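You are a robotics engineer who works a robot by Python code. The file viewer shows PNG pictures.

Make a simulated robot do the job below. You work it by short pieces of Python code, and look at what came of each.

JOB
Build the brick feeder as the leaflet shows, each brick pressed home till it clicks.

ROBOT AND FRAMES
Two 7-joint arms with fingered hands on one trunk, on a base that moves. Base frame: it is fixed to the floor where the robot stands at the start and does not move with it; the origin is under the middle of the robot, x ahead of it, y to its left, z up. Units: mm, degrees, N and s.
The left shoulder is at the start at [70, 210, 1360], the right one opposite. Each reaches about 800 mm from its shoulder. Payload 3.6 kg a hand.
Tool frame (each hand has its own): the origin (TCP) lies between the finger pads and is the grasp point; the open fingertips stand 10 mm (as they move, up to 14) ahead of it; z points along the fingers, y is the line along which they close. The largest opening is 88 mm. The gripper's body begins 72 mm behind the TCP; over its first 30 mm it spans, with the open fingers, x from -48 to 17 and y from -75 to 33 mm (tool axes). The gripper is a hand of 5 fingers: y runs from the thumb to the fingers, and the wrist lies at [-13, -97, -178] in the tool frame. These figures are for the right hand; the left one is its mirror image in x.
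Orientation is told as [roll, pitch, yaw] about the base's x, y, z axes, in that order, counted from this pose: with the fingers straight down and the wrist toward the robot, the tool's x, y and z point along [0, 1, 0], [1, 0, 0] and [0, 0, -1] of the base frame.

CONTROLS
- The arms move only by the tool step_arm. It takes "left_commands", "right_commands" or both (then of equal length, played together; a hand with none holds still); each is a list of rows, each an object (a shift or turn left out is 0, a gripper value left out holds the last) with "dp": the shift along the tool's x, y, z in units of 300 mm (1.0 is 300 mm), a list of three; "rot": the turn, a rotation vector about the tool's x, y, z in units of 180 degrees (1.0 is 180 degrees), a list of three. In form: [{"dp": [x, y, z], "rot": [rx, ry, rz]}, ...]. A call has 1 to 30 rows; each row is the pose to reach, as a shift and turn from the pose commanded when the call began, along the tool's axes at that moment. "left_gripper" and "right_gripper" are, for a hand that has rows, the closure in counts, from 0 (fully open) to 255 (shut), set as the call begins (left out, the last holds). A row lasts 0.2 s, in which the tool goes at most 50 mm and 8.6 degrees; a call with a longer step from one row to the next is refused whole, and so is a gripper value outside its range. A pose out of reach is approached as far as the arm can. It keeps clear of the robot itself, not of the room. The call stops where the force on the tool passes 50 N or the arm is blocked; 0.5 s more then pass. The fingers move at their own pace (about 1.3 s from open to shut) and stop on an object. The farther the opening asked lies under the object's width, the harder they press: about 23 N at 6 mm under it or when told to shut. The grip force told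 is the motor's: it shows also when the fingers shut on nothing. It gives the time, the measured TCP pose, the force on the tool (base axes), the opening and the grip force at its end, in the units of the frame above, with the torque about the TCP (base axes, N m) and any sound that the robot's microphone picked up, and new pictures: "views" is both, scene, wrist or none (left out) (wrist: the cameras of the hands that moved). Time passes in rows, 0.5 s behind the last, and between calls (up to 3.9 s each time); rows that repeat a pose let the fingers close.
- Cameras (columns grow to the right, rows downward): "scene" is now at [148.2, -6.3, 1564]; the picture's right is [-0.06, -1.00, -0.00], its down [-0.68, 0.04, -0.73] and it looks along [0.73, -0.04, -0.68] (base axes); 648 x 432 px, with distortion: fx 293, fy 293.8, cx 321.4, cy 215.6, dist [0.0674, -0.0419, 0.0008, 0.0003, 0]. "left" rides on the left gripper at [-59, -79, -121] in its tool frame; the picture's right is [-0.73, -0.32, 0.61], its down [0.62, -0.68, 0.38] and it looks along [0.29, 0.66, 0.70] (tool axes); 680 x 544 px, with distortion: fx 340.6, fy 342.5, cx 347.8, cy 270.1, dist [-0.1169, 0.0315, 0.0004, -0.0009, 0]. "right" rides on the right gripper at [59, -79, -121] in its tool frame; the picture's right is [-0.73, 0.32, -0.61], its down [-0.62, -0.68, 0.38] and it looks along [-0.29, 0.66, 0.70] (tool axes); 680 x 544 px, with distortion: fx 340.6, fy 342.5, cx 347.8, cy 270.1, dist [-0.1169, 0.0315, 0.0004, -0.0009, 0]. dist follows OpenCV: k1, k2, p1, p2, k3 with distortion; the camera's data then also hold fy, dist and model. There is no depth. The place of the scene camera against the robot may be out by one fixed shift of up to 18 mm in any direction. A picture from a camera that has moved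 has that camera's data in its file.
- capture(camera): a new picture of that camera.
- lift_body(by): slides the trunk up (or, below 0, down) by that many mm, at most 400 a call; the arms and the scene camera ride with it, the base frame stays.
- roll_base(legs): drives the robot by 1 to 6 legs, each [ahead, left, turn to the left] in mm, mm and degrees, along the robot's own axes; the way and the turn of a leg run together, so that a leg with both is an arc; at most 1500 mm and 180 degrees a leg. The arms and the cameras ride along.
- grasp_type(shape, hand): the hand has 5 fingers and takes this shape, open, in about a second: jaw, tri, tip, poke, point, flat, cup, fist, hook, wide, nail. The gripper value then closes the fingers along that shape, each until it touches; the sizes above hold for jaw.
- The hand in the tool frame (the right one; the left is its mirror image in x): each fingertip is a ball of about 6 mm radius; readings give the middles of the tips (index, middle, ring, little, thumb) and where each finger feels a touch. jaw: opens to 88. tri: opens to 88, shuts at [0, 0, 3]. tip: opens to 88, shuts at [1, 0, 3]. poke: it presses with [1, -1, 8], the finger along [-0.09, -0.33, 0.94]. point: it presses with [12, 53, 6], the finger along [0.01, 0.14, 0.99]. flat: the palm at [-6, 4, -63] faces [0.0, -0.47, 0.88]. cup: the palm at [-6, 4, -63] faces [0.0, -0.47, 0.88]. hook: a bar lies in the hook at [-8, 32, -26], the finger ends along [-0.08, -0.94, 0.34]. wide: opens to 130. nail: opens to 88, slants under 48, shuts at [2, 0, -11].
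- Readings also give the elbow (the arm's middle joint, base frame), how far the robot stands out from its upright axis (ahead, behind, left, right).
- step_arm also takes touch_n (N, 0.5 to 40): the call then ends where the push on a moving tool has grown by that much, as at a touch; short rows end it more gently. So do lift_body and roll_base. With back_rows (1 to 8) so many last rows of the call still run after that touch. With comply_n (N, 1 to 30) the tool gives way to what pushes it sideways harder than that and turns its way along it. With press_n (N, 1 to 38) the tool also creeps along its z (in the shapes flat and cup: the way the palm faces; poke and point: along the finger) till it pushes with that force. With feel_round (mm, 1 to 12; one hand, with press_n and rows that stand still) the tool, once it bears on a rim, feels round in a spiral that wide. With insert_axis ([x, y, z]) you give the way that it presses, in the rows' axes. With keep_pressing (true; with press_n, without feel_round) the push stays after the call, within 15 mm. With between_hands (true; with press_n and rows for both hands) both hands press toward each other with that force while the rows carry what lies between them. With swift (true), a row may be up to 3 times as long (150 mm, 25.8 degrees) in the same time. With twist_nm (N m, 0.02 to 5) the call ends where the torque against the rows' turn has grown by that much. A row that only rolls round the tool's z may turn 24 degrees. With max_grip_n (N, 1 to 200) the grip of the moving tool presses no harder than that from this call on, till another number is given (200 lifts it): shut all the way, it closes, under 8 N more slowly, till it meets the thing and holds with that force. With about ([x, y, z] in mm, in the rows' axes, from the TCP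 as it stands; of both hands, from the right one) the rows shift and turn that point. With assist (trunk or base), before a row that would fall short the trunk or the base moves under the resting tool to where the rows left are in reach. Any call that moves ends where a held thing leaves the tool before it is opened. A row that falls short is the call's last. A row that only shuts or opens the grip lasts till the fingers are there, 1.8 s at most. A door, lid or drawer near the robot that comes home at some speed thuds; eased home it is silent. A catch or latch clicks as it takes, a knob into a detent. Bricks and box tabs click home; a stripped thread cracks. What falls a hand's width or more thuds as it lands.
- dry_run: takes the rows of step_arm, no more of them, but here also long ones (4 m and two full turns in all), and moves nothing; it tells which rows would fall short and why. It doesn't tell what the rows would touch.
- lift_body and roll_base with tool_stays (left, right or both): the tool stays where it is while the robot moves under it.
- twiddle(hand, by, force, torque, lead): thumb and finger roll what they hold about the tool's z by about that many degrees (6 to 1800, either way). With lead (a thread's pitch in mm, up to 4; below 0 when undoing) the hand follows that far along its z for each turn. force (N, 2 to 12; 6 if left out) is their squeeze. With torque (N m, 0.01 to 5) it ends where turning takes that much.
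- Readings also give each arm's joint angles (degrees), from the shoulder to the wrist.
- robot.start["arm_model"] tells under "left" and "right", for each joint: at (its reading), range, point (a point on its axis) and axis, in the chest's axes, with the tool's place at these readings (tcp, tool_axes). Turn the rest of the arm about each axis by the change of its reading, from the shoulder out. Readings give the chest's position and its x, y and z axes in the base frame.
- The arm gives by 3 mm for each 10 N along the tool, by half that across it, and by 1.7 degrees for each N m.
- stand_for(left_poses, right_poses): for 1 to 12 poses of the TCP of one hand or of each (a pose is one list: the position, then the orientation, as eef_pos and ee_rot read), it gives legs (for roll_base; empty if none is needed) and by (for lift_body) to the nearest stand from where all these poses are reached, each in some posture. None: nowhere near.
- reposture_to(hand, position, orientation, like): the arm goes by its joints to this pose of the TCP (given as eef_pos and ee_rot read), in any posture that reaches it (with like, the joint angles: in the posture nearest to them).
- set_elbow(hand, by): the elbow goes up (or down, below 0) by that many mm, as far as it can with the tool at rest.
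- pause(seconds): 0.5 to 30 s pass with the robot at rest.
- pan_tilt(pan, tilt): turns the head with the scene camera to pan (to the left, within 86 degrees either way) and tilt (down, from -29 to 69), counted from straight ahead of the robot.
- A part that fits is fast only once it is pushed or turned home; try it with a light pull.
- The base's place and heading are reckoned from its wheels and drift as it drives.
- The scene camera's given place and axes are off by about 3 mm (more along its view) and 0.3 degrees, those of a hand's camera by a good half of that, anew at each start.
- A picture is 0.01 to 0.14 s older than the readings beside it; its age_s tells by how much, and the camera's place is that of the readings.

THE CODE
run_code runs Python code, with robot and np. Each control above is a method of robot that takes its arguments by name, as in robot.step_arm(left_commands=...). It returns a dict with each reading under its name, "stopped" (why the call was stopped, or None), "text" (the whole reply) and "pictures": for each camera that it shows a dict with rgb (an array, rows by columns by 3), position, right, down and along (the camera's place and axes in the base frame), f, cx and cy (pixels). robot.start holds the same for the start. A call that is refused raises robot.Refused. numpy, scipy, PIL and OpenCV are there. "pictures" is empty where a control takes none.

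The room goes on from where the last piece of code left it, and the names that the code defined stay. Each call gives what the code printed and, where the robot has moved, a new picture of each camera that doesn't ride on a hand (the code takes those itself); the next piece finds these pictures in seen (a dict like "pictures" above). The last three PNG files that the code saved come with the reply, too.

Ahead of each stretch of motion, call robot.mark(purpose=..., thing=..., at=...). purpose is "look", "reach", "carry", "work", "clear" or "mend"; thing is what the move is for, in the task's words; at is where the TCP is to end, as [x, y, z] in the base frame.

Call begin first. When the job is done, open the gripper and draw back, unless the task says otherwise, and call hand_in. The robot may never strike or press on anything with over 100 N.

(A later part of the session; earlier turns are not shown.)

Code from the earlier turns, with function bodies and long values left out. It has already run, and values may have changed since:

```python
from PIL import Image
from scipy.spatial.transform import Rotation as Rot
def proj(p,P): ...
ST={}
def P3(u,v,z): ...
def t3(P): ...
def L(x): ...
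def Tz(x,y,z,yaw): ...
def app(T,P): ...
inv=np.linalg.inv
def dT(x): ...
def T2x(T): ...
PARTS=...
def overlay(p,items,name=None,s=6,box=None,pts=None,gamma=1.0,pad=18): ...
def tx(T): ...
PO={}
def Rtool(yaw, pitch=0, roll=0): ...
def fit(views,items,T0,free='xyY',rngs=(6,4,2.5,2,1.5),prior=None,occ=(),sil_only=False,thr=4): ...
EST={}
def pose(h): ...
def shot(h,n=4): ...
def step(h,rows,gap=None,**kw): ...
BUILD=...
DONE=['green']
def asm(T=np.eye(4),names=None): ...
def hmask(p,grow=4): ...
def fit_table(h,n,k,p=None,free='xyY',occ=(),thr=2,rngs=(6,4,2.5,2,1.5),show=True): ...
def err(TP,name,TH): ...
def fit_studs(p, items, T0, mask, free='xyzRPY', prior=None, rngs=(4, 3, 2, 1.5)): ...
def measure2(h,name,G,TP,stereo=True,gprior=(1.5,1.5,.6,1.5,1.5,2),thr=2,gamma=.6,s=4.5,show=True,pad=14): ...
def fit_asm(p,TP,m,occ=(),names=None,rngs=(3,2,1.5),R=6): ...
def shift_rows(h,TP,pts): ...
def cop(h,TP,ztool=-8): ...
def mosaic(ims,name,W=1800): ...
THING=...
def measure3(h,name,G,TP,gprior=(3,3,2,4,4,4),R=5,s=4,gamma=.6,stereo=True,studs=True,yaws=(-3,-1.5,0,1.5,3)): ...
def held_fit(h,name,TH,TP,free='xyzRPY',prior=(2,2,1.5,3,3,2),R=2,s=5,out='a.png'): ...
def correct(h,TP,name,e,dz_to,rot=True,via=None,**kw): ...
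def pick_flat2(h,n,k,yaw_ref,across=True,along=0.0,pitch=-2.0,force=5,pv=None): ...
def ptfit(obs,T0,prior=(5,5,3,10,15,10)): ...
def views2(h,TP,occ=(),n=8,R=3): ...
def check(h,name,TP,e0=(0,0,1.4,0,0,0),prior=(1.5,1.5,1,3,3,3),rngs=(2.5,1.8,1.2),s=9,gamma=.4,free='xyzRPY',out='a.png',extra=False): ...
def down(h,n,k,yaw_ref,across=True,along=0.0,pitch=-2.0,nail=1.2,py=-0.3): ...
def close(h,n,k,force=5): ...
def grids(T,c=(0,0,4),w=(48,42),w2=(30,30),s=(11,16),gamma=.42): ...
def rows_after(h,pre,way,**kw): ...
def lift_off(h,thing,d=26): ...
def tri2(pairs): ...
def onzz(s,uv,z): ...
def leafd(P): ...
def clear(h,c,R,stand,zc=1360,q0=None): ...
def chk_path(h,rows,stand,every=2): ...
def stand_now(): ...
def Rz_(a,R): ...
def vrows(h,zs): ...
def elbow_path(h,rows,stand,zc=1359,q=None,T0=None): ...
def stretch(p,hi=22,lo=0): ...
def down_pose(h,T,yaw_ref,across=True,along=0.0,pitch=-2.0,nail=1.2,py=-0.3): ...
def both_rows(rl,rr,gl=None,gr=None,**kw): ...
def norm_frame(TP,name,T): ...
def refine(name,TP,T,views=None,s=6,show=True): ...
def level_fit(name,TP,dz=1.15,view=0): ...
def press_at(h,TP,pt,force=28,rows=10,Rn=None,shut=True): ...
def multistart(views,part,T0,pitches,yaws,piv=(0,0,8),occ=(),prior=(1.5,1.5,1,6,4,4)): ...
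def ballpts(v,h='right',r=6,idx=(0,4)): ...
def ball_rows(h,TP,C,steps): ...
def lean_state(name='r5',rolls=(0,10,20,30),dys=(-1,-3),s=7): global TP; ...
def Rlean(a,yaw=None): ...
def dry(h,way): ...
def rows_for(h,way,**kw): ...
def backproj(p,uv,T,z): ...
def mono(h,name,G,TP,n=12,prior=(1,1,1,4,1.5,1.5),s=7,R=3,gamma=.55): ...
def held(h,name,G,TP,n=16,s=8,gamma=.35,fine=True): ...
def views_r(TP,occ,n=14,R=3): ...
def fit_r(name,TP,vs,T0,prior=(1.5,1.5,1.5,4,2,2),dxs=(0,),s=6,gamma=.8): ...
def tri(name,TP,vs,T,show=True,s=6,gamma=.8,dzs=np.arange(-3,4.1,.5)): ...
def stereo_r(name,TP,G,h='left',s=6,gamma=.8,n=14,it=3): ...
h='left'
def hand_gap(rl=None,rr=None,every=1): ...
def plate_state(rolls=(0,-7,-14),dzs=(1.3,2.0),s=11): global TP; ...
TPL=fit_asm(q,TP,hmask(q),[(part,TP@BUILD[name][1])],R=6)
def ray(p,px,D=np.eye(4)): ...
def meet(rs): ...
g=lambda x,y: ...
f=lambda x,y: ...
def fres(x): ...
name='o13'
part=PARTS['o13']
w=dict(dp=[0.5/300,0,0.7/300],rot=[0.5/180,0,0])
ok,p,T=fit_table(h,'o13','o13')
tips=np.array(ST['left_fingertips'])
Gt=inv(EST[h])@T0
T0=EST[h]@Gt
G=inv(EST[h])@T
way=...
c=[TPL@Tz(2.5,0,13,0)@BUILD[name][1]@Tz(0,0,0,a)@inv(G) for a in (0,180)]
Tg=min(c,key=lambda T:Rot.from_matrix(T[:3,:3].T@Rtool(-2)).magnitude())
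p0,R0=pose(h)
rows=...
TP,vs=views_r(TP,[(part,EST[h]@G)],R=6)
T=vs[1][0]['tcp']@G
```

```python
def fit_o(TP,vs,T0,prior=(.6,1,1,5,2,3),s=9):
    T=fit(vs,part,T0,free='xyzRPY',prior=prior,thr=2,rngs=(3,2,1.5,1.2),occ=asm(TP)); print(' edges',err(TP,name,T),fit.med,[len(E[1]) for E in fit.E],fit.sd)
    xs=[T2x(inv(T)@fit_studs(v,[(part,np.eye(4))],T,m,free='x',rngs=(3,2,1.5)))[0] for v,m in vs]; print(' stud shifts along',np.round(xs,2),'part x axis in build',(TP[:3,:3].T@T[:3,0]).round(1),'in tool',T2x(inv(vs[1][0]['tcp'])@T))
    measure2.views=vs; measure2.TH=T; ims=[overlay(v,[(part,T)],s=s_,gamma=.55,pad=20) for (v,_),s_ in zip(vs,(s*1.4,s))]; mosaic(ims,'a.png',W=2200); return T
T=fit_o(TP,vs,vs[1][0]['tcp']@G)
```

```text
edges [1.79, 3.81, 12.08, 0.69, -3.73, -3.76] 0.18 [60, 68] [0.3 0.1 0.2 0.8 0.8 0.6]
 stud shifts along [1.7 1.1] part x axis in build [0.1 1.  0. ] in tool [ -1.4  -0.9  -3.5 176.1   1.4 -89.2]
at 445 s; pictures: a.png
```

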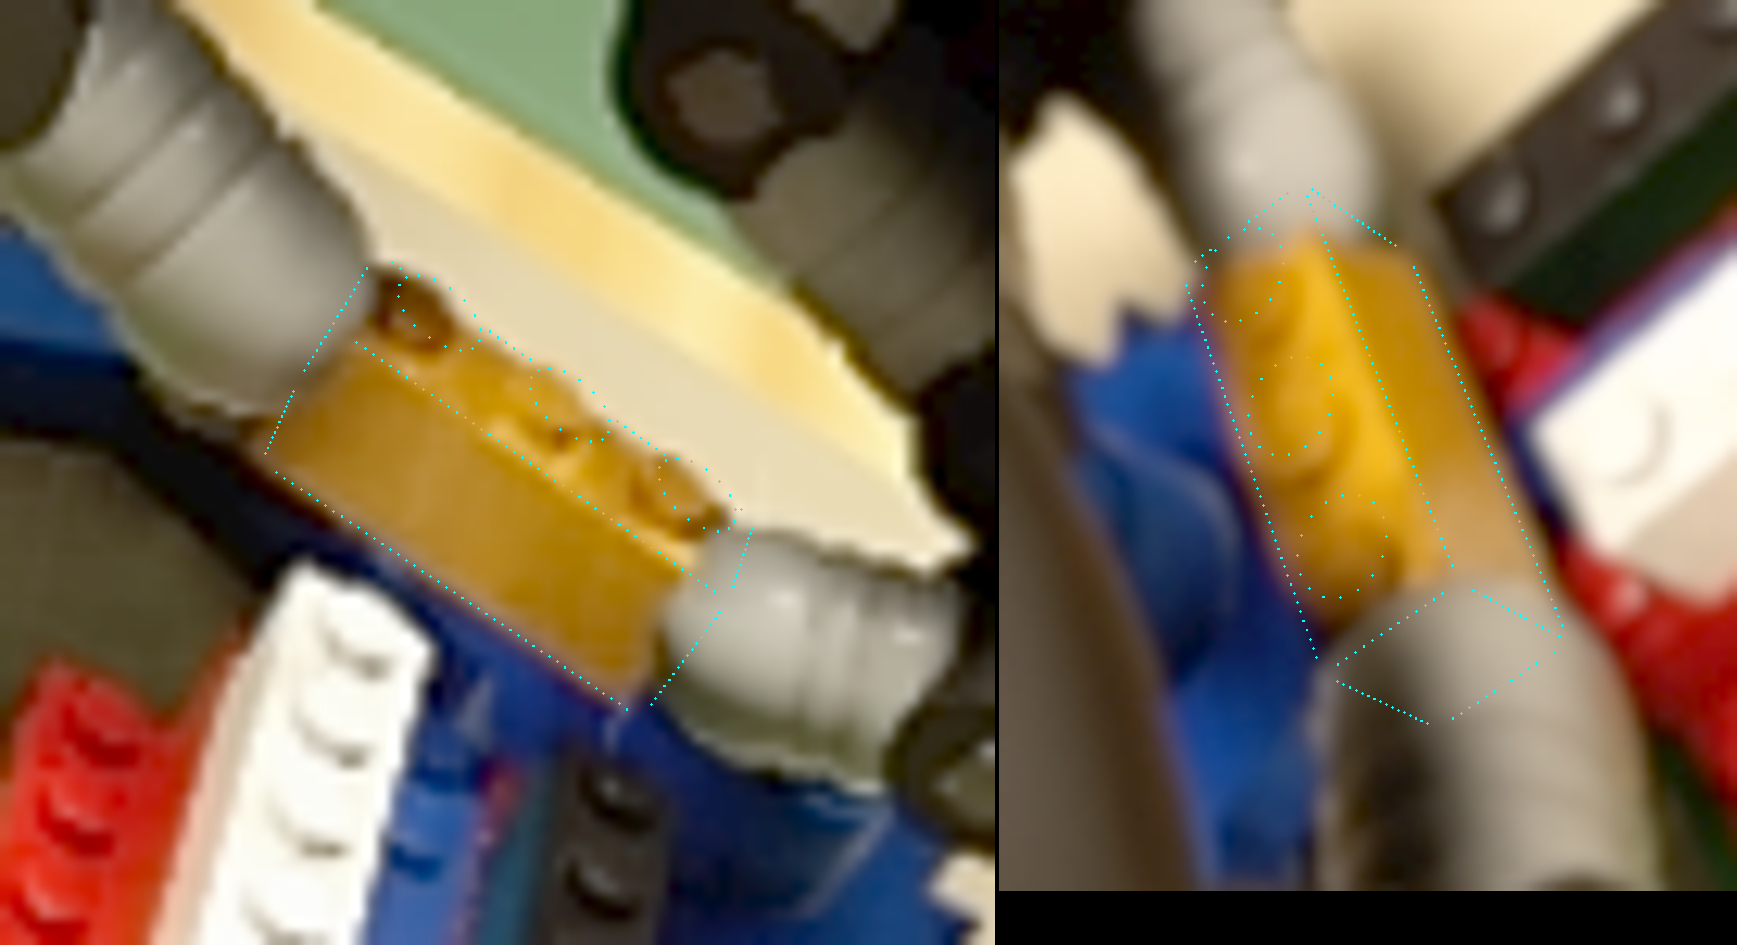

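```python
G=inv(vs[1][0]['tcp'])@T@dT(np.r_[0.8,0,0,0,0,0])
r=correct('left',TP,name,[1.8-1.2,4.6,12.1,0.5,-3.0,-3.7],3.4,via=[12.4,11.5,8,5],rot='all')
print(ST[h+'_fingertips'][0],ST[h+'_fingertips'][4],ST.get(h+'_touch'),ST['left_joint angles'])
TP,vs=views_r(TP,[(part,EST[h]@G)],R=3,n=20)
T=vs[1][0]['tcp']@G; print('by G',err(TP,name,T))
T=fit_o(TP,vs,T,prior=(.4,1,1,4,2,3))
def zoom_o(T,s=(15,10)):
    ims=[]
    for (v,_),s_,w_ in zip(vs,s,(34,52)):
        c0=proj(v,app(TP,[[33,-4,33]]))[0]; ims.append(overlay(v,[(part,T)]+asm(TP),s=s_,gamma=.55,box=(int(c0[0]-w_),int(c0[1]-w_),int(c0[0]+w_),int(c0[1]+w_))))
    mosaic(ims,'a.png',W=2200)
zoom_o(T)
```

```text
left t 445.9 uvz [891.9  96.  829.2] rpy [-3.  -1.4  2.7] F [-0.8, 1.2, 8.2] gap 19.5 grip 4.6 stop None []
[-2.4, 15.1, -10.7] [-3.1, -17.4, -11.3] [[-0.6, 11.9, -10.1], None, None, None, [-2.4, -11.8, -7.5]] [-43.5, 21.4, -17.6, 137.8, -31.0, -70.2, 67.4]
 asm R [856.9  92.8 798.7   0.2  -0.1  91.8] 0.18 1448
 asm L [853.7  91.5 800.4  -0.3  -0.3  91.6] 0.2 1374
by G [0.97, -0.0, 6.57, 0.27, -0.65, 0.19]
 edges [0.71, -0.08, 7.55, 0.21, 0.37, 1.73] 0.17 [39, 64] [0.2 0.1 0.2 0.7 1.  0.6]
 stud shifts along [ 0.2 -0.7] part x axis in build [-0.  1.  0.] in tool [ -1.8  -1.6  -4.5 177.1   1.2 -90.8]
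at 446 s; pictures: scene, a.png
```

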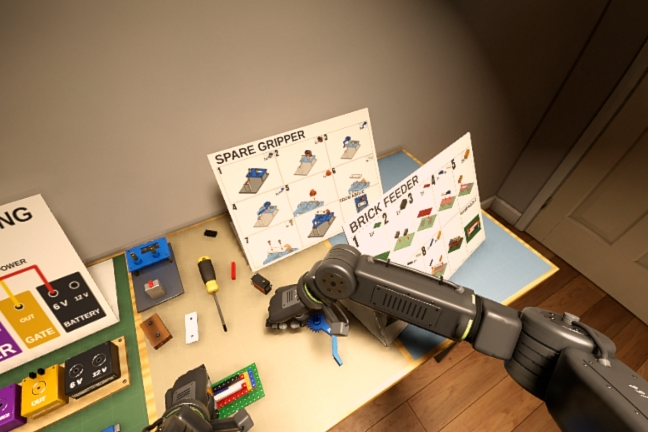

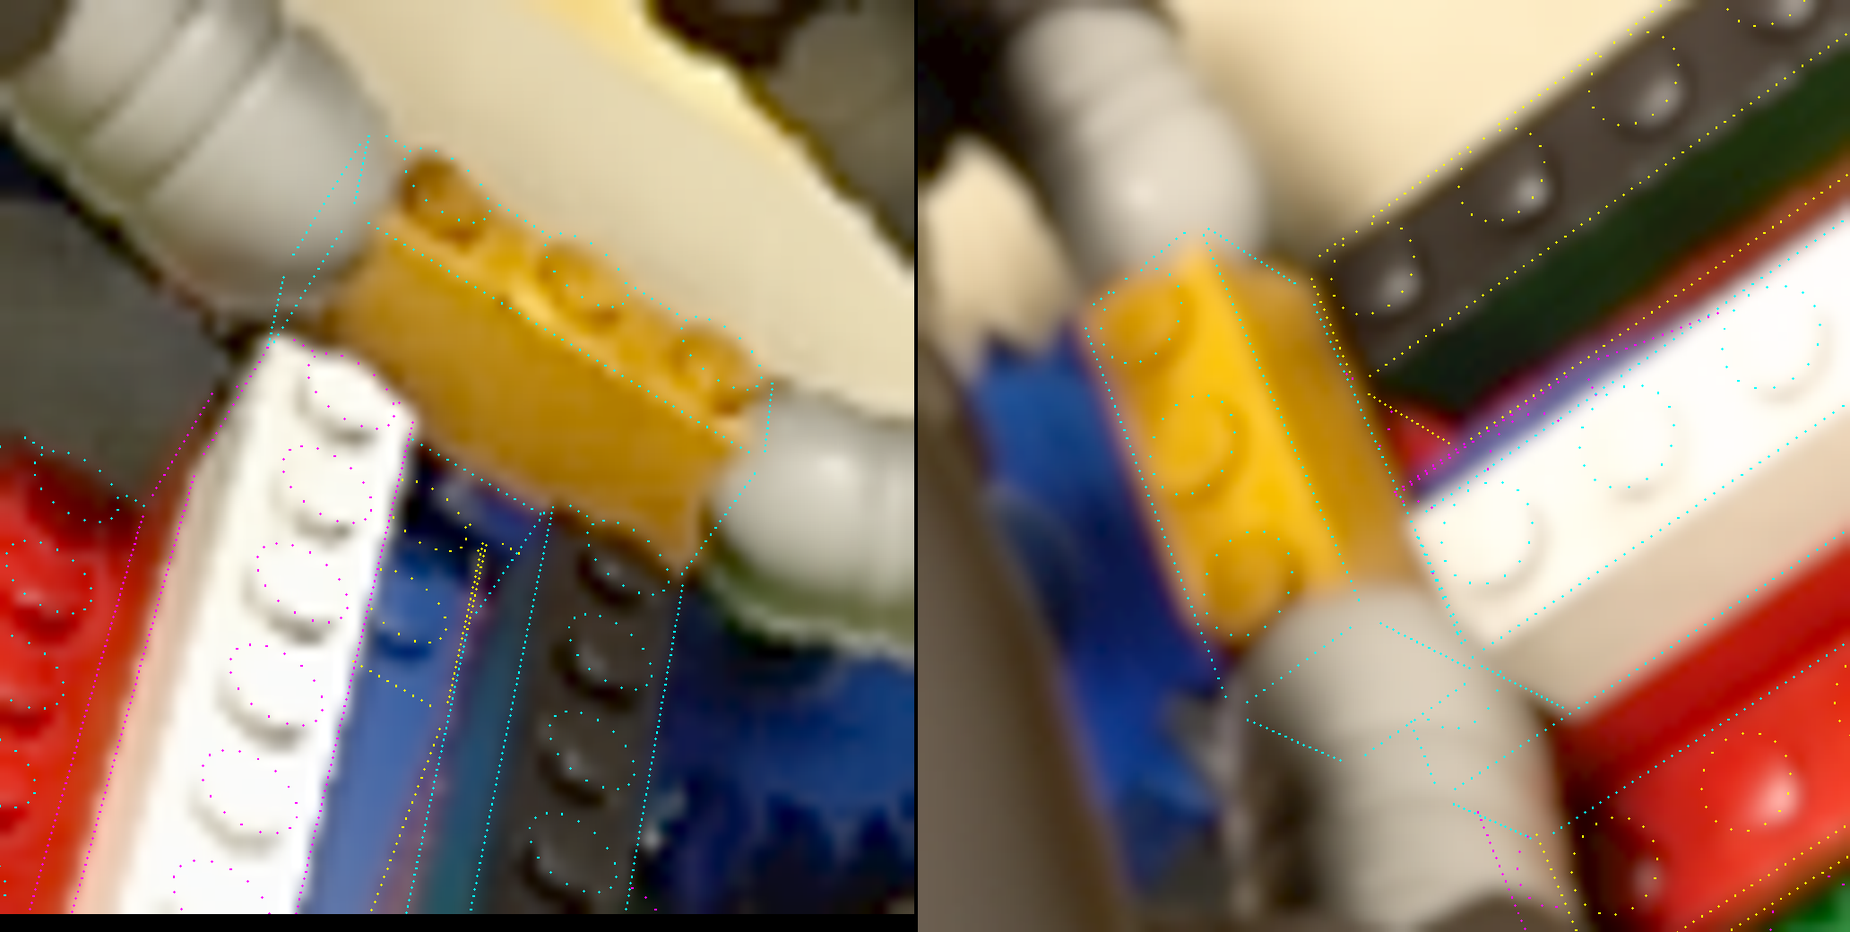

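```python
robot.mark(purpose="mend",thing=THING[name],at=L(pose(h)[0]+[0,0,-5]))
r=step(h,shift_rows(h,TP,[(0,0,3.0),(0.4,0.2,4.4),(1.7,0.45,4.4),(1.7,0.45,2.0),(1.7,0.45,-0.8)]))
print(ST[h+'_fingertips'][0],ST[h+'_fingertips'][4],ST.get(h+'_touch'))
TP,vs=views_r(TP,[(part,EST[h]@G)],R=3,n=20)
T=vs[1][0]['tcp']@G; print('by G',err(TP,name,T))
T=fit_o(TP,vs,T,prior=(.4,1,1,4,2,3)); zoom_o(T)
```

```text
left t 447.4 uvz [894.1  96.6 824.6] rpy [-2.9 -1.4  2.8] F [0.2, -0.2, 0.7] gap 18.9 grip 4.9 stop None []
[-2.4, 15.1, -10.7] [-2.4, -16.0, -10.8] [[-1.5, 10.8, -9.9], None, None, None, [-1.6, -12.6, -10.5]]
 asm R [856.9  92.4 799.    0.2  -0.   91.6] 0.17 1440
 asm L [854.5  92.  800.   -0.3  -0.2  91.6] 0.2 1365
by G [2.23, -0.12, 2.38, 0.24, -0.77, 0.32]
 edges [1.79, -0.09, 2.8, -0.65, 0.76, 2.38] 0.2 [36, 48] [0.2 0.1 0.2 0.9 1.  0.8]
 stud shifts along [0.5 0.1] part x axis in build [-0.  1. -0.] in tool [ -1.9  -1.7  -3.9 177.6   0.4 -91.2]
at 447 s; pictures: scene, a.png
```

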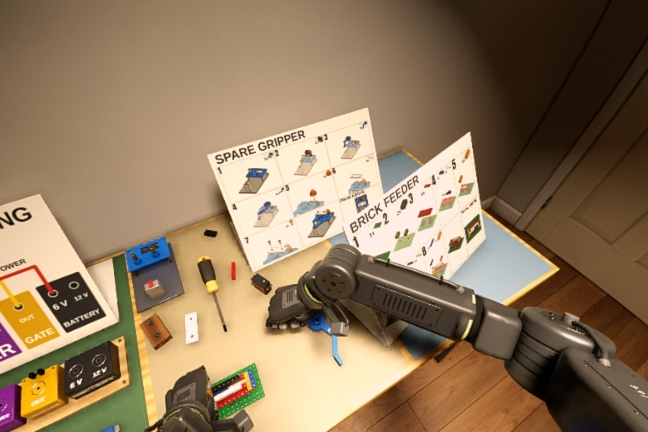

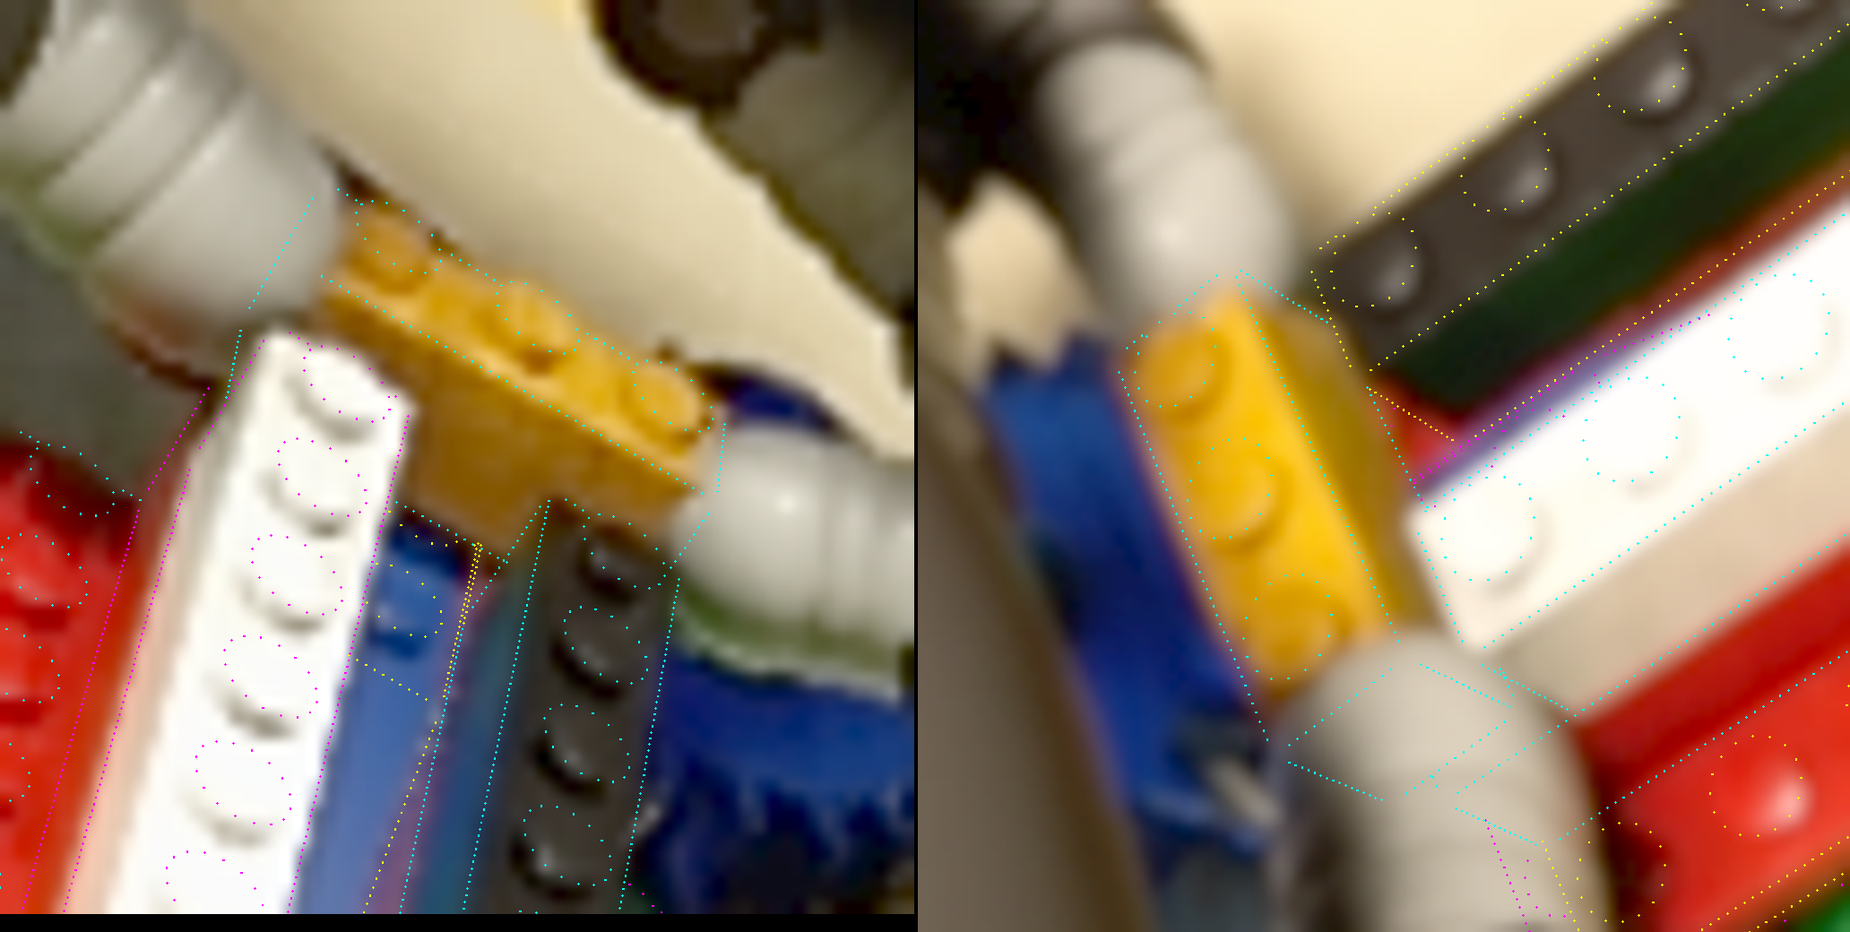

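```python
G=inv(vs[1][0]['tcp'])@T@dT(np.r_[0.2,0,0,0,0,0])
robot.mark(purpose="carry",thing=THING[name],at=L(pose(h)[0]+TP[:3,:3]@[-1.9,0,-1.5]))
r=correct('left',TP,name,[1.9,0.0,2.65,0,0,1.8],2.3,via=[2.4],rot=True)
print(ST[h+'_fingertips'][0],ST[h+'_fingertips'][4],ST.get(h+'_touch'))
TP,vs=views_r(TP,[(part,EST[h]@G)],R=3,n=20)
T=vs[1][0]['tcp']@G; print('by G',err(TP,name,T))
T=fit_o(TP,vs,T,prior=(.4,1,1,4,2,3)); zoom_o(T)
```

```text
left t 447.9 uvz [892.   96.7 824.2] rpy [-2.9 -1.4  1. ] F [-1.0, 0.3, 0.2] gap 18.9 grip 5.4 stop None []
[-2.4, 15.1, -10.7] [-2.4, -16.0, -10.8] [[-1.8, 10.5, -9.1], None, None, None, [-2.2, -13.0, -11.4]]
 asm R [856.5  92.5 799.    0.2   0.   91.6] 0.17 1398
 asm L [854.2  91.8 800.4  -0.3  -0.2  91.4] 0.2 1344
by G [0.09, 0.0, 2.01, -0.58, 0.74, 0.84]
 edges [-0.09, -0.0, 1.98, -1.01, 1.89, 0.84] 0.14 [35, 42] [0.2 0.2 0.2 0.9 1.  0.8]
 stud shifts along [ 0.3 -0.1] part x axis in build [-0.  1. -0.] in tool [ -2.1  -1.9  -3.9 178.8  -0.  -91.2]
at 448 s; pictures: scene, a.png
```

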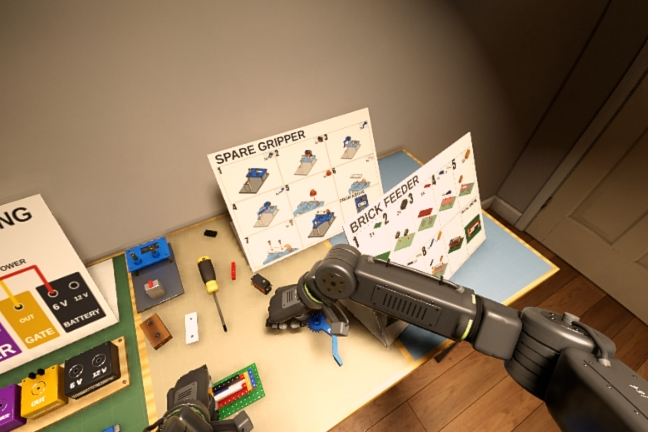

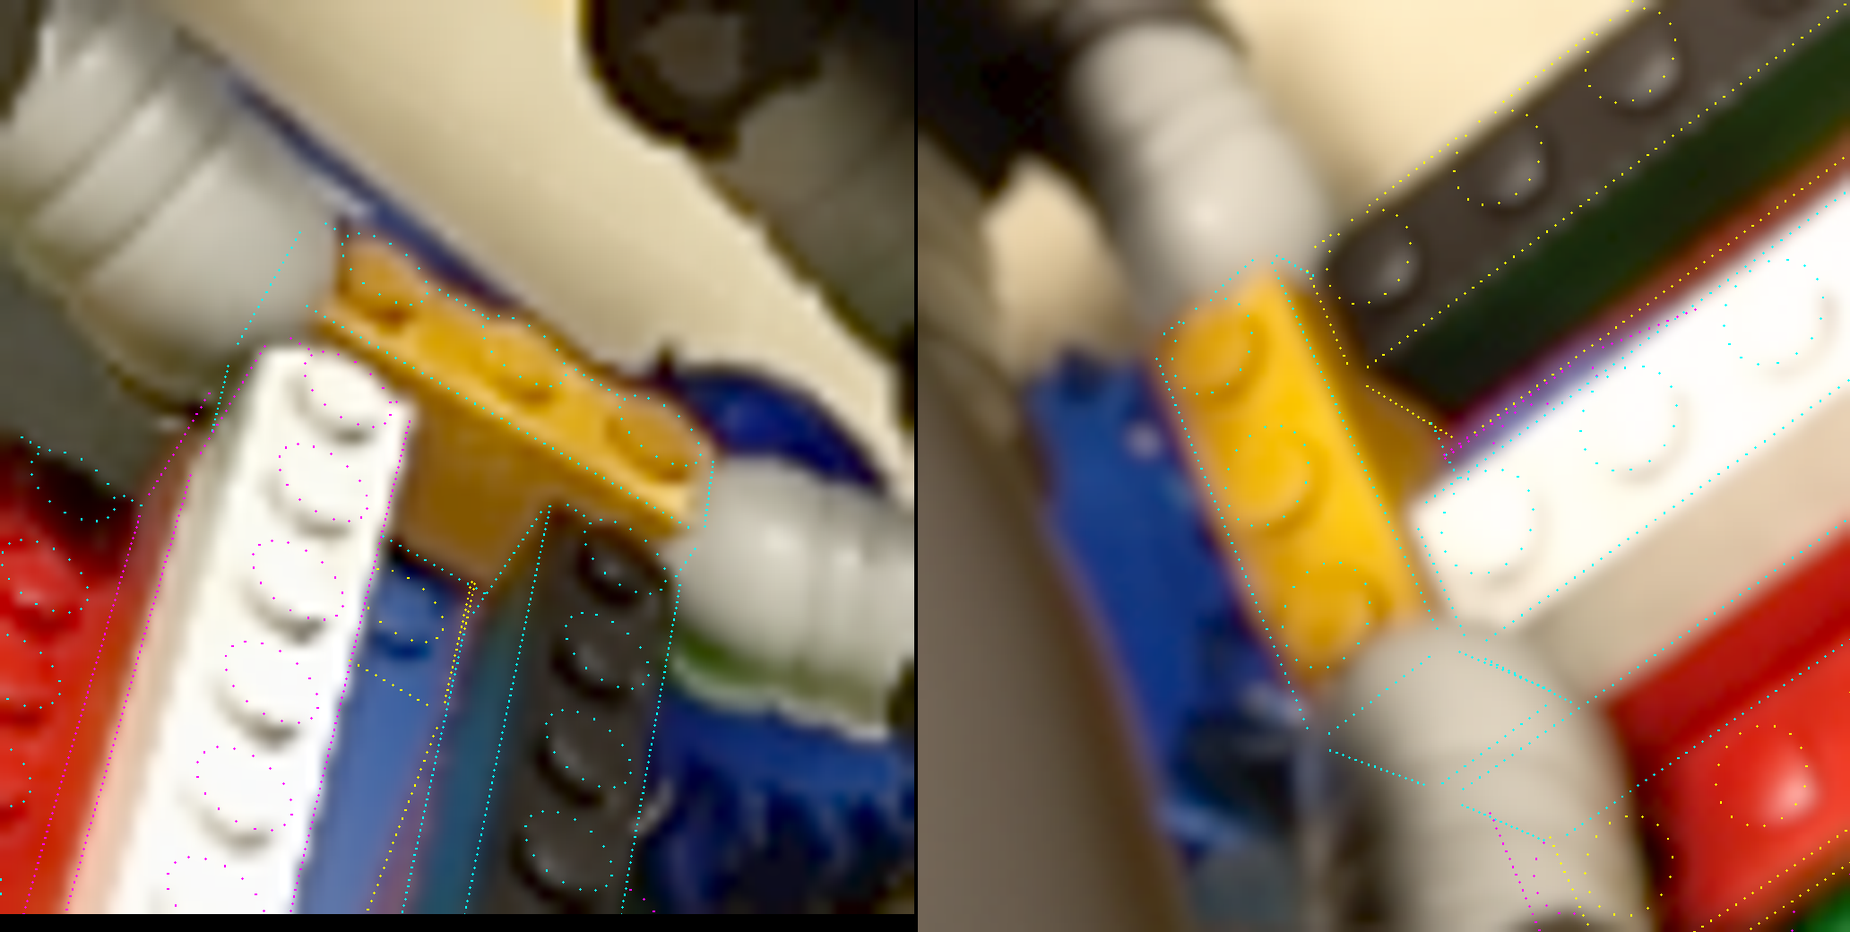

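```python
G=inv(vs[1][0]['tcp'])@T
r=step(h,shift_rows(h,TP,[(0,0,-0.9),(0,0,-1.7)]))
print(ST[h+'_fingertips'][0],ST[h+'_fingertips'][4],ST.get(h+'_touch'))
TP,vs=views_r(TP,[(part,EST[h]@G)],R=3,n=20)
T=vs[1][0]['tcp']@G; print('by G',err(TP,name,T))
T=fit_o(TP,vs,T,prior=(.4,1,1,4,2,3)); zoom_o(T)
```

```text
left t 448.5 uvz [892.1  96.4 822.9] rpy [-2.9 -1.3  1. ] F [0.5, -0.2, 2.4] gap 19.2 grip 4.7 stop None []
[-2.4, 15.1, -10.7] [-2.4, -16.0, -10.8] [[-1.0, 11.4, -8.4], None, None, None, [-2.3, -13.0, -10.6]]
 asm R [856.8  92.5 798.9   0.2  -0.   92.1] 0.18 1407
 asm L [854.2  92.  799.9  -0.3  -0.3  92.1] 0.18 1307
by G [-0.01, 0.17, 1.19, -1.02, 1.94, 0.12]
 edges [-0.12, 0.17, 1.31, -1.17, 3.59, 0.03] 0.15 [35, 42] [0.2 0.2 0.2 1.  1.  0.8]
 stud shifts along [-0.1 -0.4] part x axis in build [-0.  1. -0.] in tool [  -2.2   -1.9   -4.  -179.6   -0.2  -91.1]
at 449 s; pictures: scene, a.png
```

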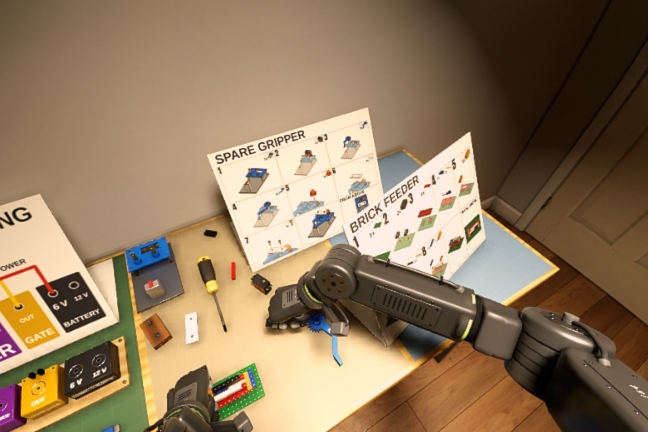

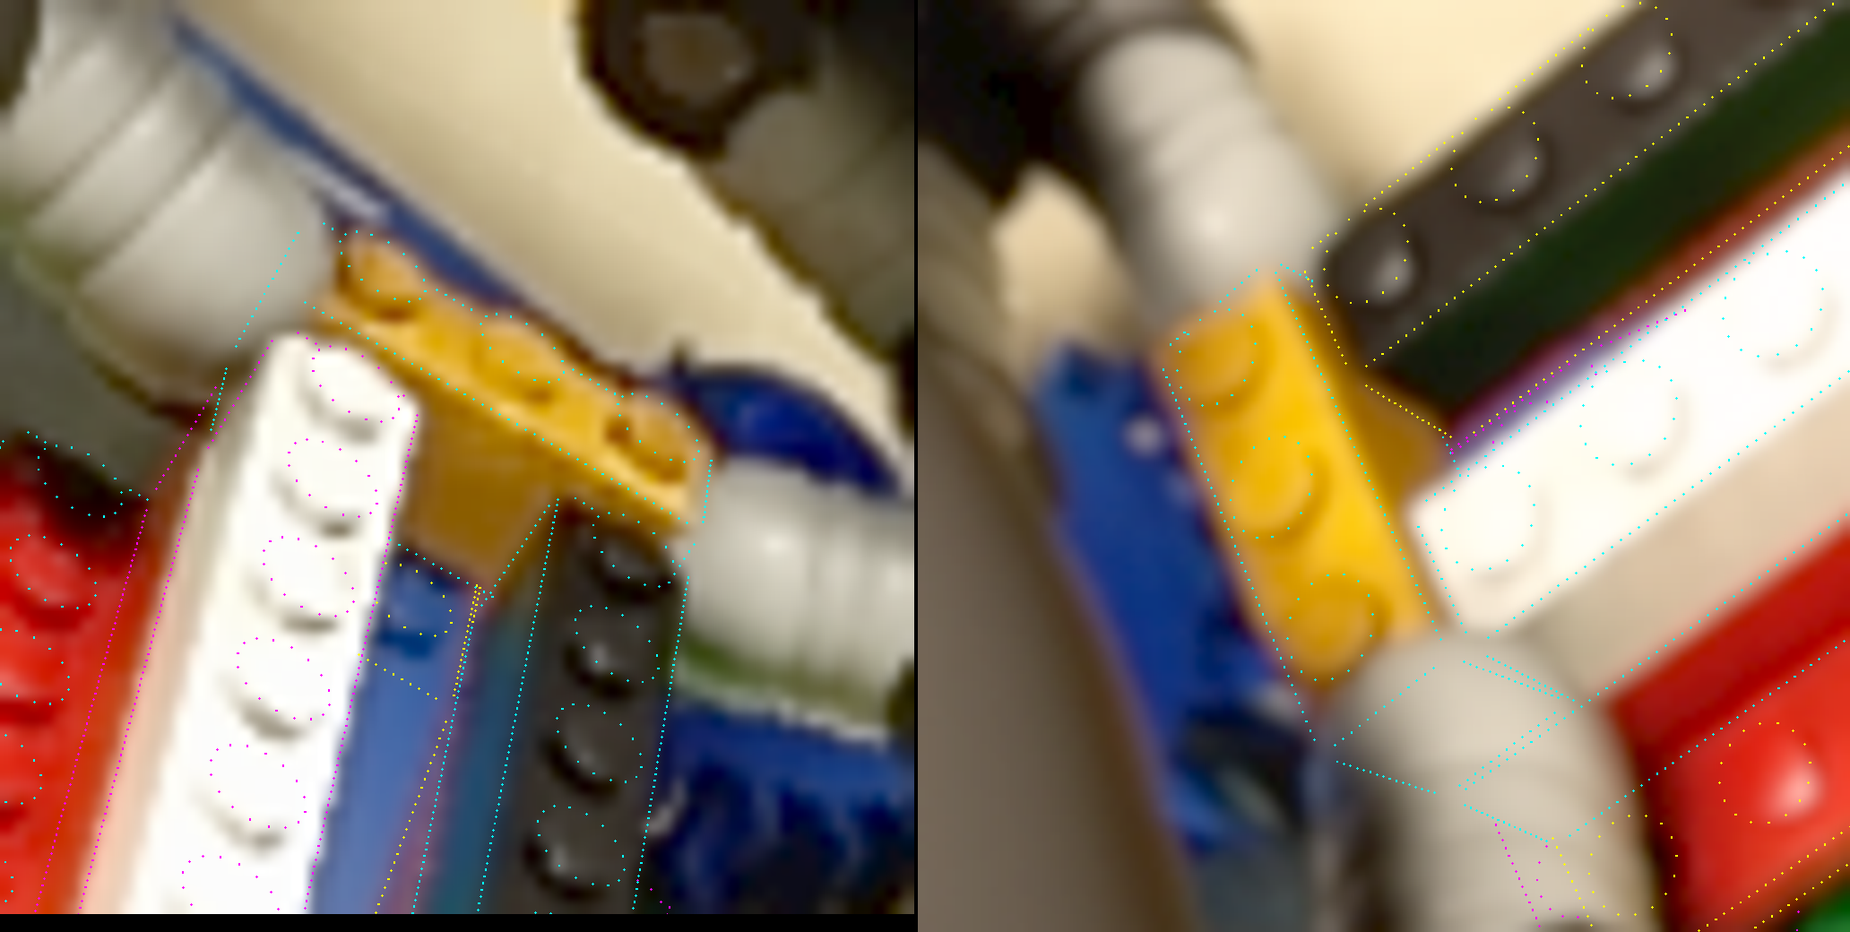

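```python
robot.mark(purpose="clear",thing=THING[name],at=L(pose('left')[0]+[0,0,16]))
r=step(h,vrows(h,[.5,.8,1.2,5,11,17]),gap=30)
TP,vs=views_r(TP,[(part,TP@BUILD[name][1])],R=3,n=20)
T=fit_o(TP,vs,TP@Tz(0,0,1.3,0)@BUILD[name][1],prior=(.6,.6,.6,3,2,2)); zoom_o(T)
q=shot('left',14); TPL=fit_asm(q,TP,hmask(q),[(part,T)],R=6); print(tx(TPL),fit.med,fit.n)
```

```text
left t 451.0 uvz [892.3  95.8 839.9] rpy [-2.9 -1.3  1. ] F [0.0, 0.2, -0.4] gap 29.9 grip 0.1 stop None []
 asm R [856.8  92.7 798.9   0.2   0.   92.1] 0.18 1435
 asm L [854.3  91.9 800.3  -0.2  -0.3  92.1] 0.23 1398
 edges [0.07, -0.14, 1.31, 0.06, 1.73, 0.7] 0.16 [69, 84] [0.1 0.1 0.1 0.7 0.7 0.5]
 stud shifts along [0.5 0.2] part x axis in build [-0.  1.  0.] in tool [ -1.3  -1.4  12.5 178.5   1.  -91.8]
[854.3  91.9 800.3  -0.2  -0.3  92.1] 0.23 1399
at 451 s; pictures: scene, a.png
```

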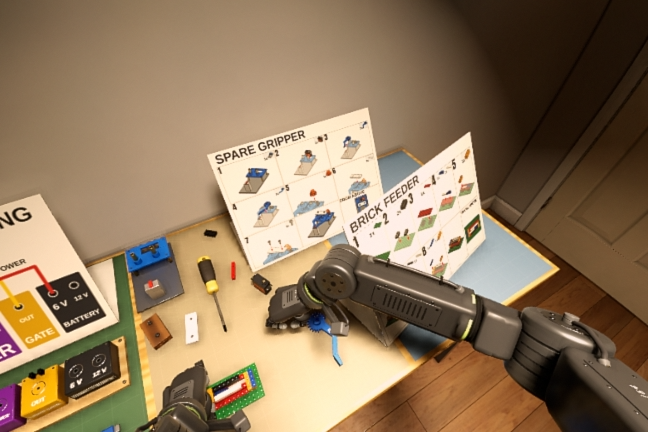

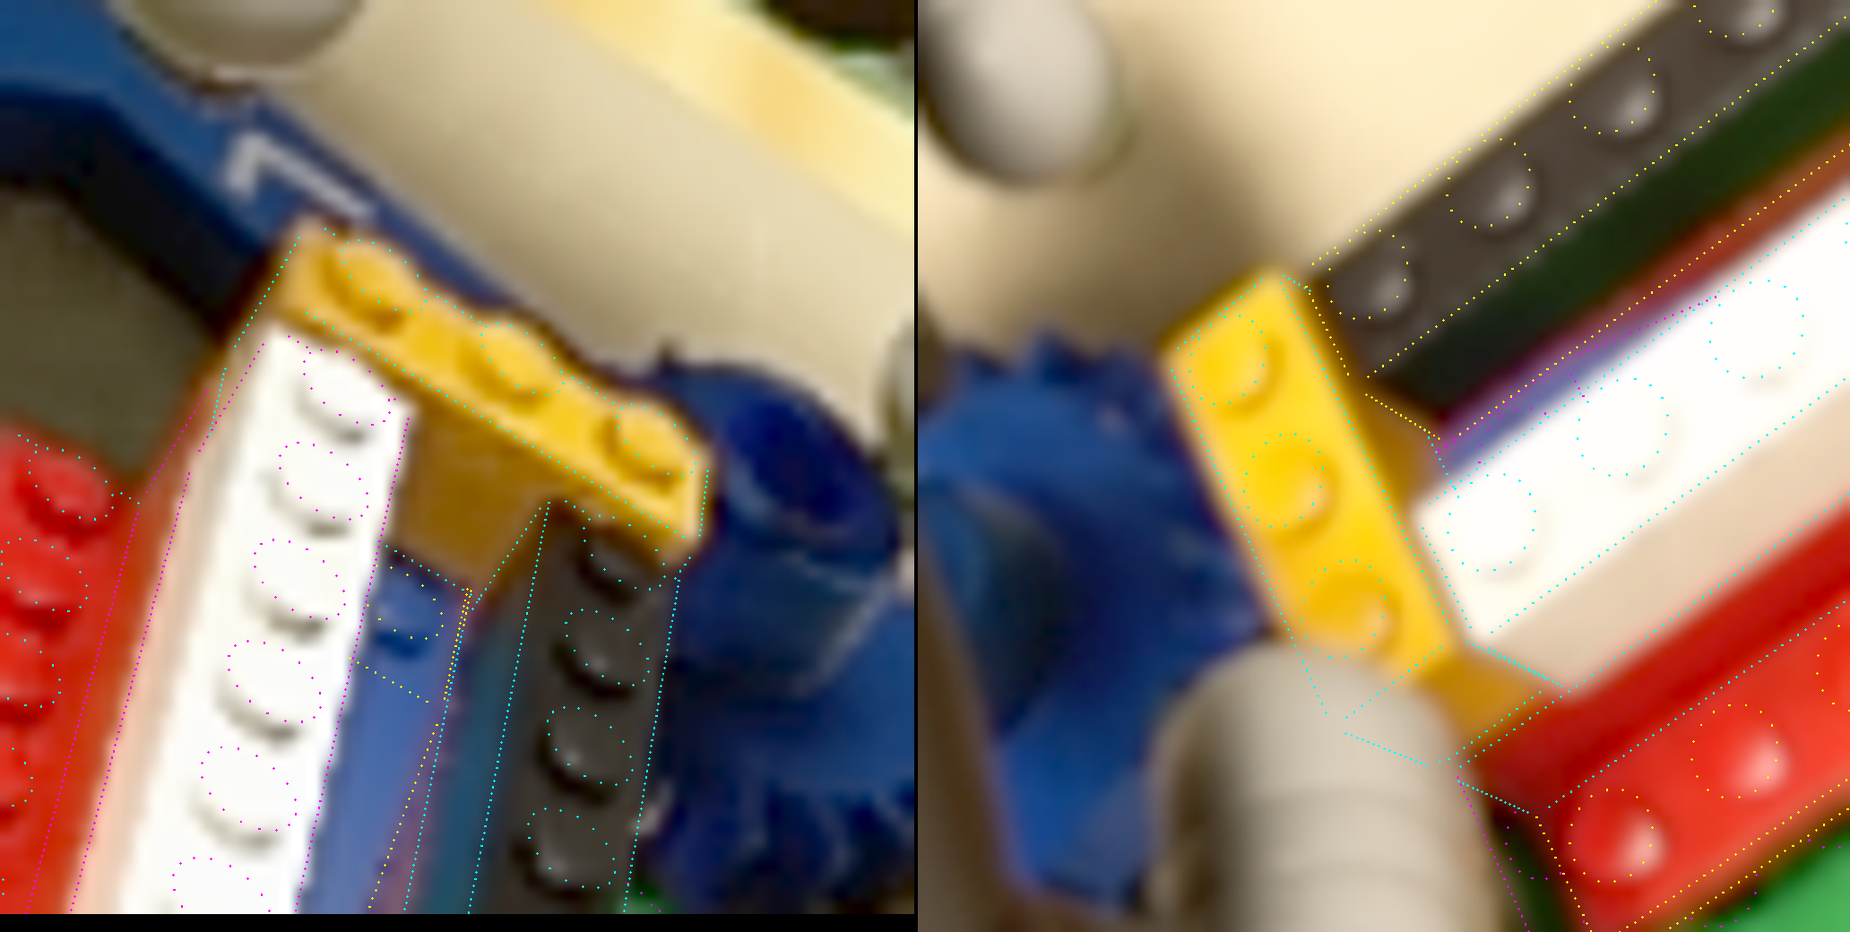

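```python
print(pose('left'))
print(pose('right'))
print(TPL)
print(THING['o13'], DONE)
```

```text
(array([1118.5,  766.4,  839.9]), array([[ 0.8,  0.6, -0. ],
       [ 0.6, -0.8, -0. ],
       [-0.1,  0. , -1. ]]))
(array([1004.3,  635. ,  855.5]), array([[-0.2,  1. , -0. ],
       [ 1. ,  0.2,  0. ],
       [ 0. , -0. , -1. ]]))
[[   0.8   -0.6   -0.  1084.7]
 [   0.6    0.8   -0.   748.6]
 [   0.    -0.     1.   800.3]
 [   0.     0.     0.     1. ]]
orange 1x3 brick ['green', 'bA', 'bB', 'redp', 'tile', 'slope', 'o24', 'r3', 'r5', 'k16', 'w16', 'p14']
at 451 s; pictures: none, as the robot has not moved
```

```python
np.set_printoptions(precision=3,suppress=True)
print(EST['left']); print(TPL); print(tx(TPL))
print({k:v for k,v in ST.items() if k not in('pictures','text','arm_model')})
np.set_printoptions(precision=1,suppress=True)
```

```text
[[   0.822    0.569   -0.029 1118.505]
 [   0.568   -0.822   -0.047  766.442]
 [  -0.051    0.022   -0.998  839.876]
 [   0.       0.       0.       1.   ]]
[[   0.811   -0.585   -0.007 1084.725]
 [   0.585    0.811   -0.001  748.569]
 [   0.006   -0.003    1.     800.283]
 [   0.       0.       0.       1.   ]]
[854.309  91.88  800.283  -0.19   -0.337  92.08 ]
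{'stopped': None, 'time': 451.0, 'left_eef_pos': [1118.0, 767.2, 840.3], 'left_ee_rot': [-2.9, -1.1, -55.3], 'left_wrist_force': [0.0, 0.2, -0.4], 'left_moment': [-0.02, -0.04, -0.01], 'left_finger_gap': 29.9, 'left_grasp_force': 0.1, 'left_shape': 'nail', 'left_fingertips': [[-1.3, 21.5, -11.1], [7.0, -2.8, -40.4], [21.1, -6.8, -46.7], [30.6, -7.6, -52.0], [-0.6, -21.8, -10.9]], 'left_joint angles': [-44.1, 22.3, -17.3, 140.2, -29.7, -70.9, 65.3], 'left_elbow': [1198.7, 1128.6, 1033.8], 'right_eef_pos': [1004.1, 635.4, 855.6], 'right_ee_rot': [0.3, 0.0, 12.7], 'right_wrist_force': [0.1, 0.3, 0.2], 'right_moment': [0.01, 0.0, -0.02], 'right_finger_gap': 6.9, 'right_grasp_force': 0.1, 'right_shape': 'nail', 'right_fingertips': [[2.9, 9.2, -9.6], [-6.4, -2.9, -38.9], [-19.6, -5.7, -47.2], [-30.0, -6.7, -52.3], [1.7, -10.1, -12.3]], 'right_joint angles': [46.0, 16.4, -78.0, 93.6, 66.9, -57.4, -32.1], 'right_elbow': [634.3, 694.0, 1053.4], 'trunk travel left (down, up)': [-795.0, 145.0], 'robot x, y, heading': [885.5, 1005.1, -86.6], 'stands out': [452.0, 267.0, 387.0, 333.0], 'chest position': [887.3, 999.9, 1259.7], 'chest axes': [[0.0596, -0.9982, -0.0012], [0.9982, 0.0596, -0.0006], [0.0006, -0.0011, 1.0]], 'head pan, tilt': [5.0, 47.9], "right joints allow a turn about the tool's z of": [120.0, -60.0], 'left_mean force': [0.06, -0.11, 0.33], 'right_mean force': [0.1, -0.09, 0.08], 'cut short': 'leg 1', 'heard': 'click', 'stopped in row 9 (right hand)': 'the held thing left the tool; the commanded pose is now the measured one', 'stopped in row 6 (right hand)': "the force on the tool changed by as much as was asked; the commanded pose now lies on the row's line, as far along as the tool got", "left joints allow a turn about the tool's z of": [90.0, -30.0], 'stopped in row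 3 (left hand)': 'the held thing left the tool; the commanded pose is now the measured one', 'stopped in row 5 (right hand)': 'the held thing left the tool; the commanded pose is now the measured one', 'stopped in row 4 (right hand)': 'the held thing left the tool; the commanded pose is now the measured one', 'stopped in row 7 (right hand)': 'the held thing left the tool; the commanded pose is now the measured one', 'right hand out of reach, approached as far as the arm can': 'row 1', 'stopped in row 17 (right hand)': 'the held thing left the tool; the commanded pose is now the measured one'}
at 451 s; pictures: none, as the robot has not moved
```

```python
robot.mark(purpose="work",thing=THING['o13'],at=L(app(TPL,[36,-3,49])))
ck=press_at('left',TPL,[36,-3,38.1],force=28,rows=12,Rn=Rtool(1,-1))
print(ck)
```

```text
shift [ 2.1 -2.1 -0.1] gap to top 5.2
left t 454.0 uvz [893.8  92.9 829.3] rpy [-0.6 -1.6  0.9] F [0.45, 0.49, 9.46] gap 1.7 grip 8.1 stop None ['heard: click']
  [1.0, 0.8, 25.2] [[-4.5, 0.6, -9.2], None, None, None, [-3.3, -4.0, -9.7]] cop [37.9 -1.5] CLICK
True
at 454 s; pictures: scene
```

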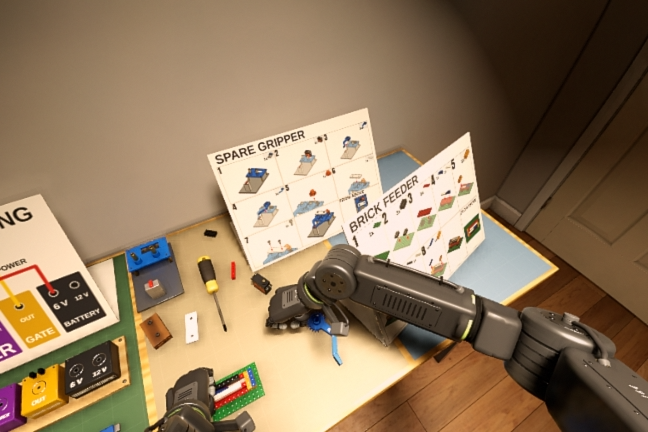

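```python
DONE.append('o13')
print(ST['left_wrist_force'], t3(pose('left')[0]))
```

```text
[1.0, 0.8, 25.2] [893.8  92.9 829.3]
at 454 s; pictures: none, as the robot has not moved
```

```python
h='left'
robot.mark(purpose="clear",thing=THING['o13'],at=L(pose(h)[0]+[0,0,45]))
r=step(h,vrows(h,[8,20,38,55]))
print(dry('left',[(P3(980,160,920),Rtool(0))]))
TP,vs=views_r(TP,[])
```

```text
left t 455.2 uvz [892.9  93.  840.6] rpy [-0.3 -1.1  1. ] F [0.3, -0.4, -0.7] gap 0.3 grip 8.0 stop stopped in row 4 (left hand): the held thing left the tool; the commanded pose is now the measured one ['left hand out of reach, approached as far as the arm can: row 4 (row 4: joint 4 at its end (1 is at the shoulder); short by 17.0 mm and 0.0 degrees)', 'stopped in row 4 (left hand): the held thing left the tool; the commanded pose is now the measured one']
left hand would fall short: row 1 (row 1: joint 4 at its end (1 is at the shoulder); short by 108.0 mm and 1.0 degrees; the last pose is in reach with the trunk moved by 50.0 mm; with assist the robot looks for a place from which the rows are in reach)
left fingertips at the last pose, as now bent (base frame): [[1223.0, 759.0, 930.0], [1233.0, 769.0, 968.0], [1243.0, 778.0, 974.0], [1251.0, 784.0, 978.0], [1223.0, 767.0, 931.0]]
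 asm R [856.8  92.4 798.7   0.2  -0.   92.1] 0.18 1478
 asm L [853.7  91.8 800.2  -0.1  -0.3  92.1] 0.2 1472
at 455 s; pictures: scene
```

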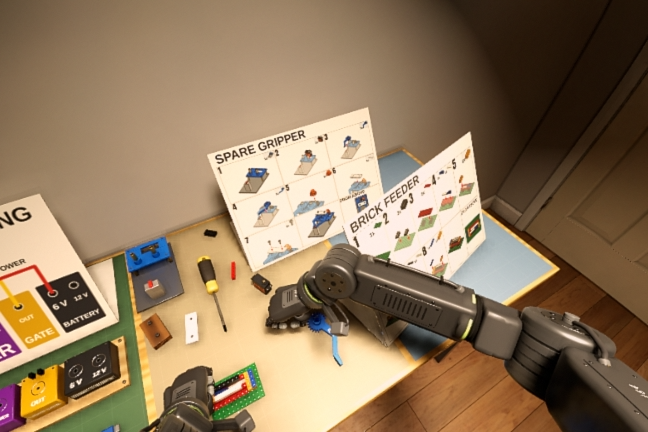

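```python
ims=[]
for (v,_),s_ in zip(vs,(6,5)):
    ims.append(overlay(v,asm(TP),s=s_,gamma=.6))
mosaic(ims,'a.png',W=1000)
ims=[]
for (v,_),s_ in zip(vs,(6,5)):
    uv=proj(v,app(TP,[[x,y,z] for x in(-66,66) for y in(-34,34) for z in(0,40)]))
    box=(int(max(0,uv[:,0].min())),int(max(0,uv[:,1].min())),int(min(680,uv[:,0].max())),int(min(544,uv[:,1].max())))
    im=Image.fromarray((255*(v['rgb']/255.)**.65).astype(np.uint8)).crop(box); ims.append(im.resize((im.width*s_,im.height*s_),Image.BICUBIC))
mosaic(ims,'b.png',W=1000)
for n in DONE:
    pt=PARTS[BUILD[n][0]]; occ=asm(TP,[m for m in DONE if m!=n])
    try:
        T=fit([vs[0]],pt,TP@BUILD[n][1],free='z',thr=2,rngs=(2,1.5,1.2),occ=occ); print(n,err(TP,n,T),fit.med,fit.n)
    except Exception as e: print(n,'-',type(e).__name__)
```

```text
green [0.0, -0.0, -0.06, 0.0, 0.0, 0.0] 0.13 405
bA - ValueError
bB - ValueError
redp [0.0, 0.0, -0.04, 0.0, 0.0, 0.0] 0.22 181
tile [-0.0, 0.0, -0.47, 0.0, 0.0, 0.0] 0.1 34
slope [0.0, -0.0, -0.42, 0.0, 0.0, 0.0] 0.33 30
o24 [0.0, -0.0, -0.01, 0.0, 0.0, 0.0] 0.19 142
r3 [0.0, 0.0, 0.08, 0.0, 0.0, 0.0] 0.11 39
r5 [0.0, 0.0, -0.27, 0.0, 0.0, 0.0] 0.18 79
k16 [0.0, -0.0, -0.17, 0.0, 0.0, 0.0] 0.18 209
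w16 [-0.0, 0.0, -0.23, 0.0, 0.0, 0.0] 0.08 148
p14 [0.0, -0.0, 0.09, 0.0, 0.0, 0.0] 0.12 118
o13 [-0.0, 0.0, 0.04, 0.0, 0.0, 0.0] 0.2 48
at 455 s; pictures: a.png, b.png
```

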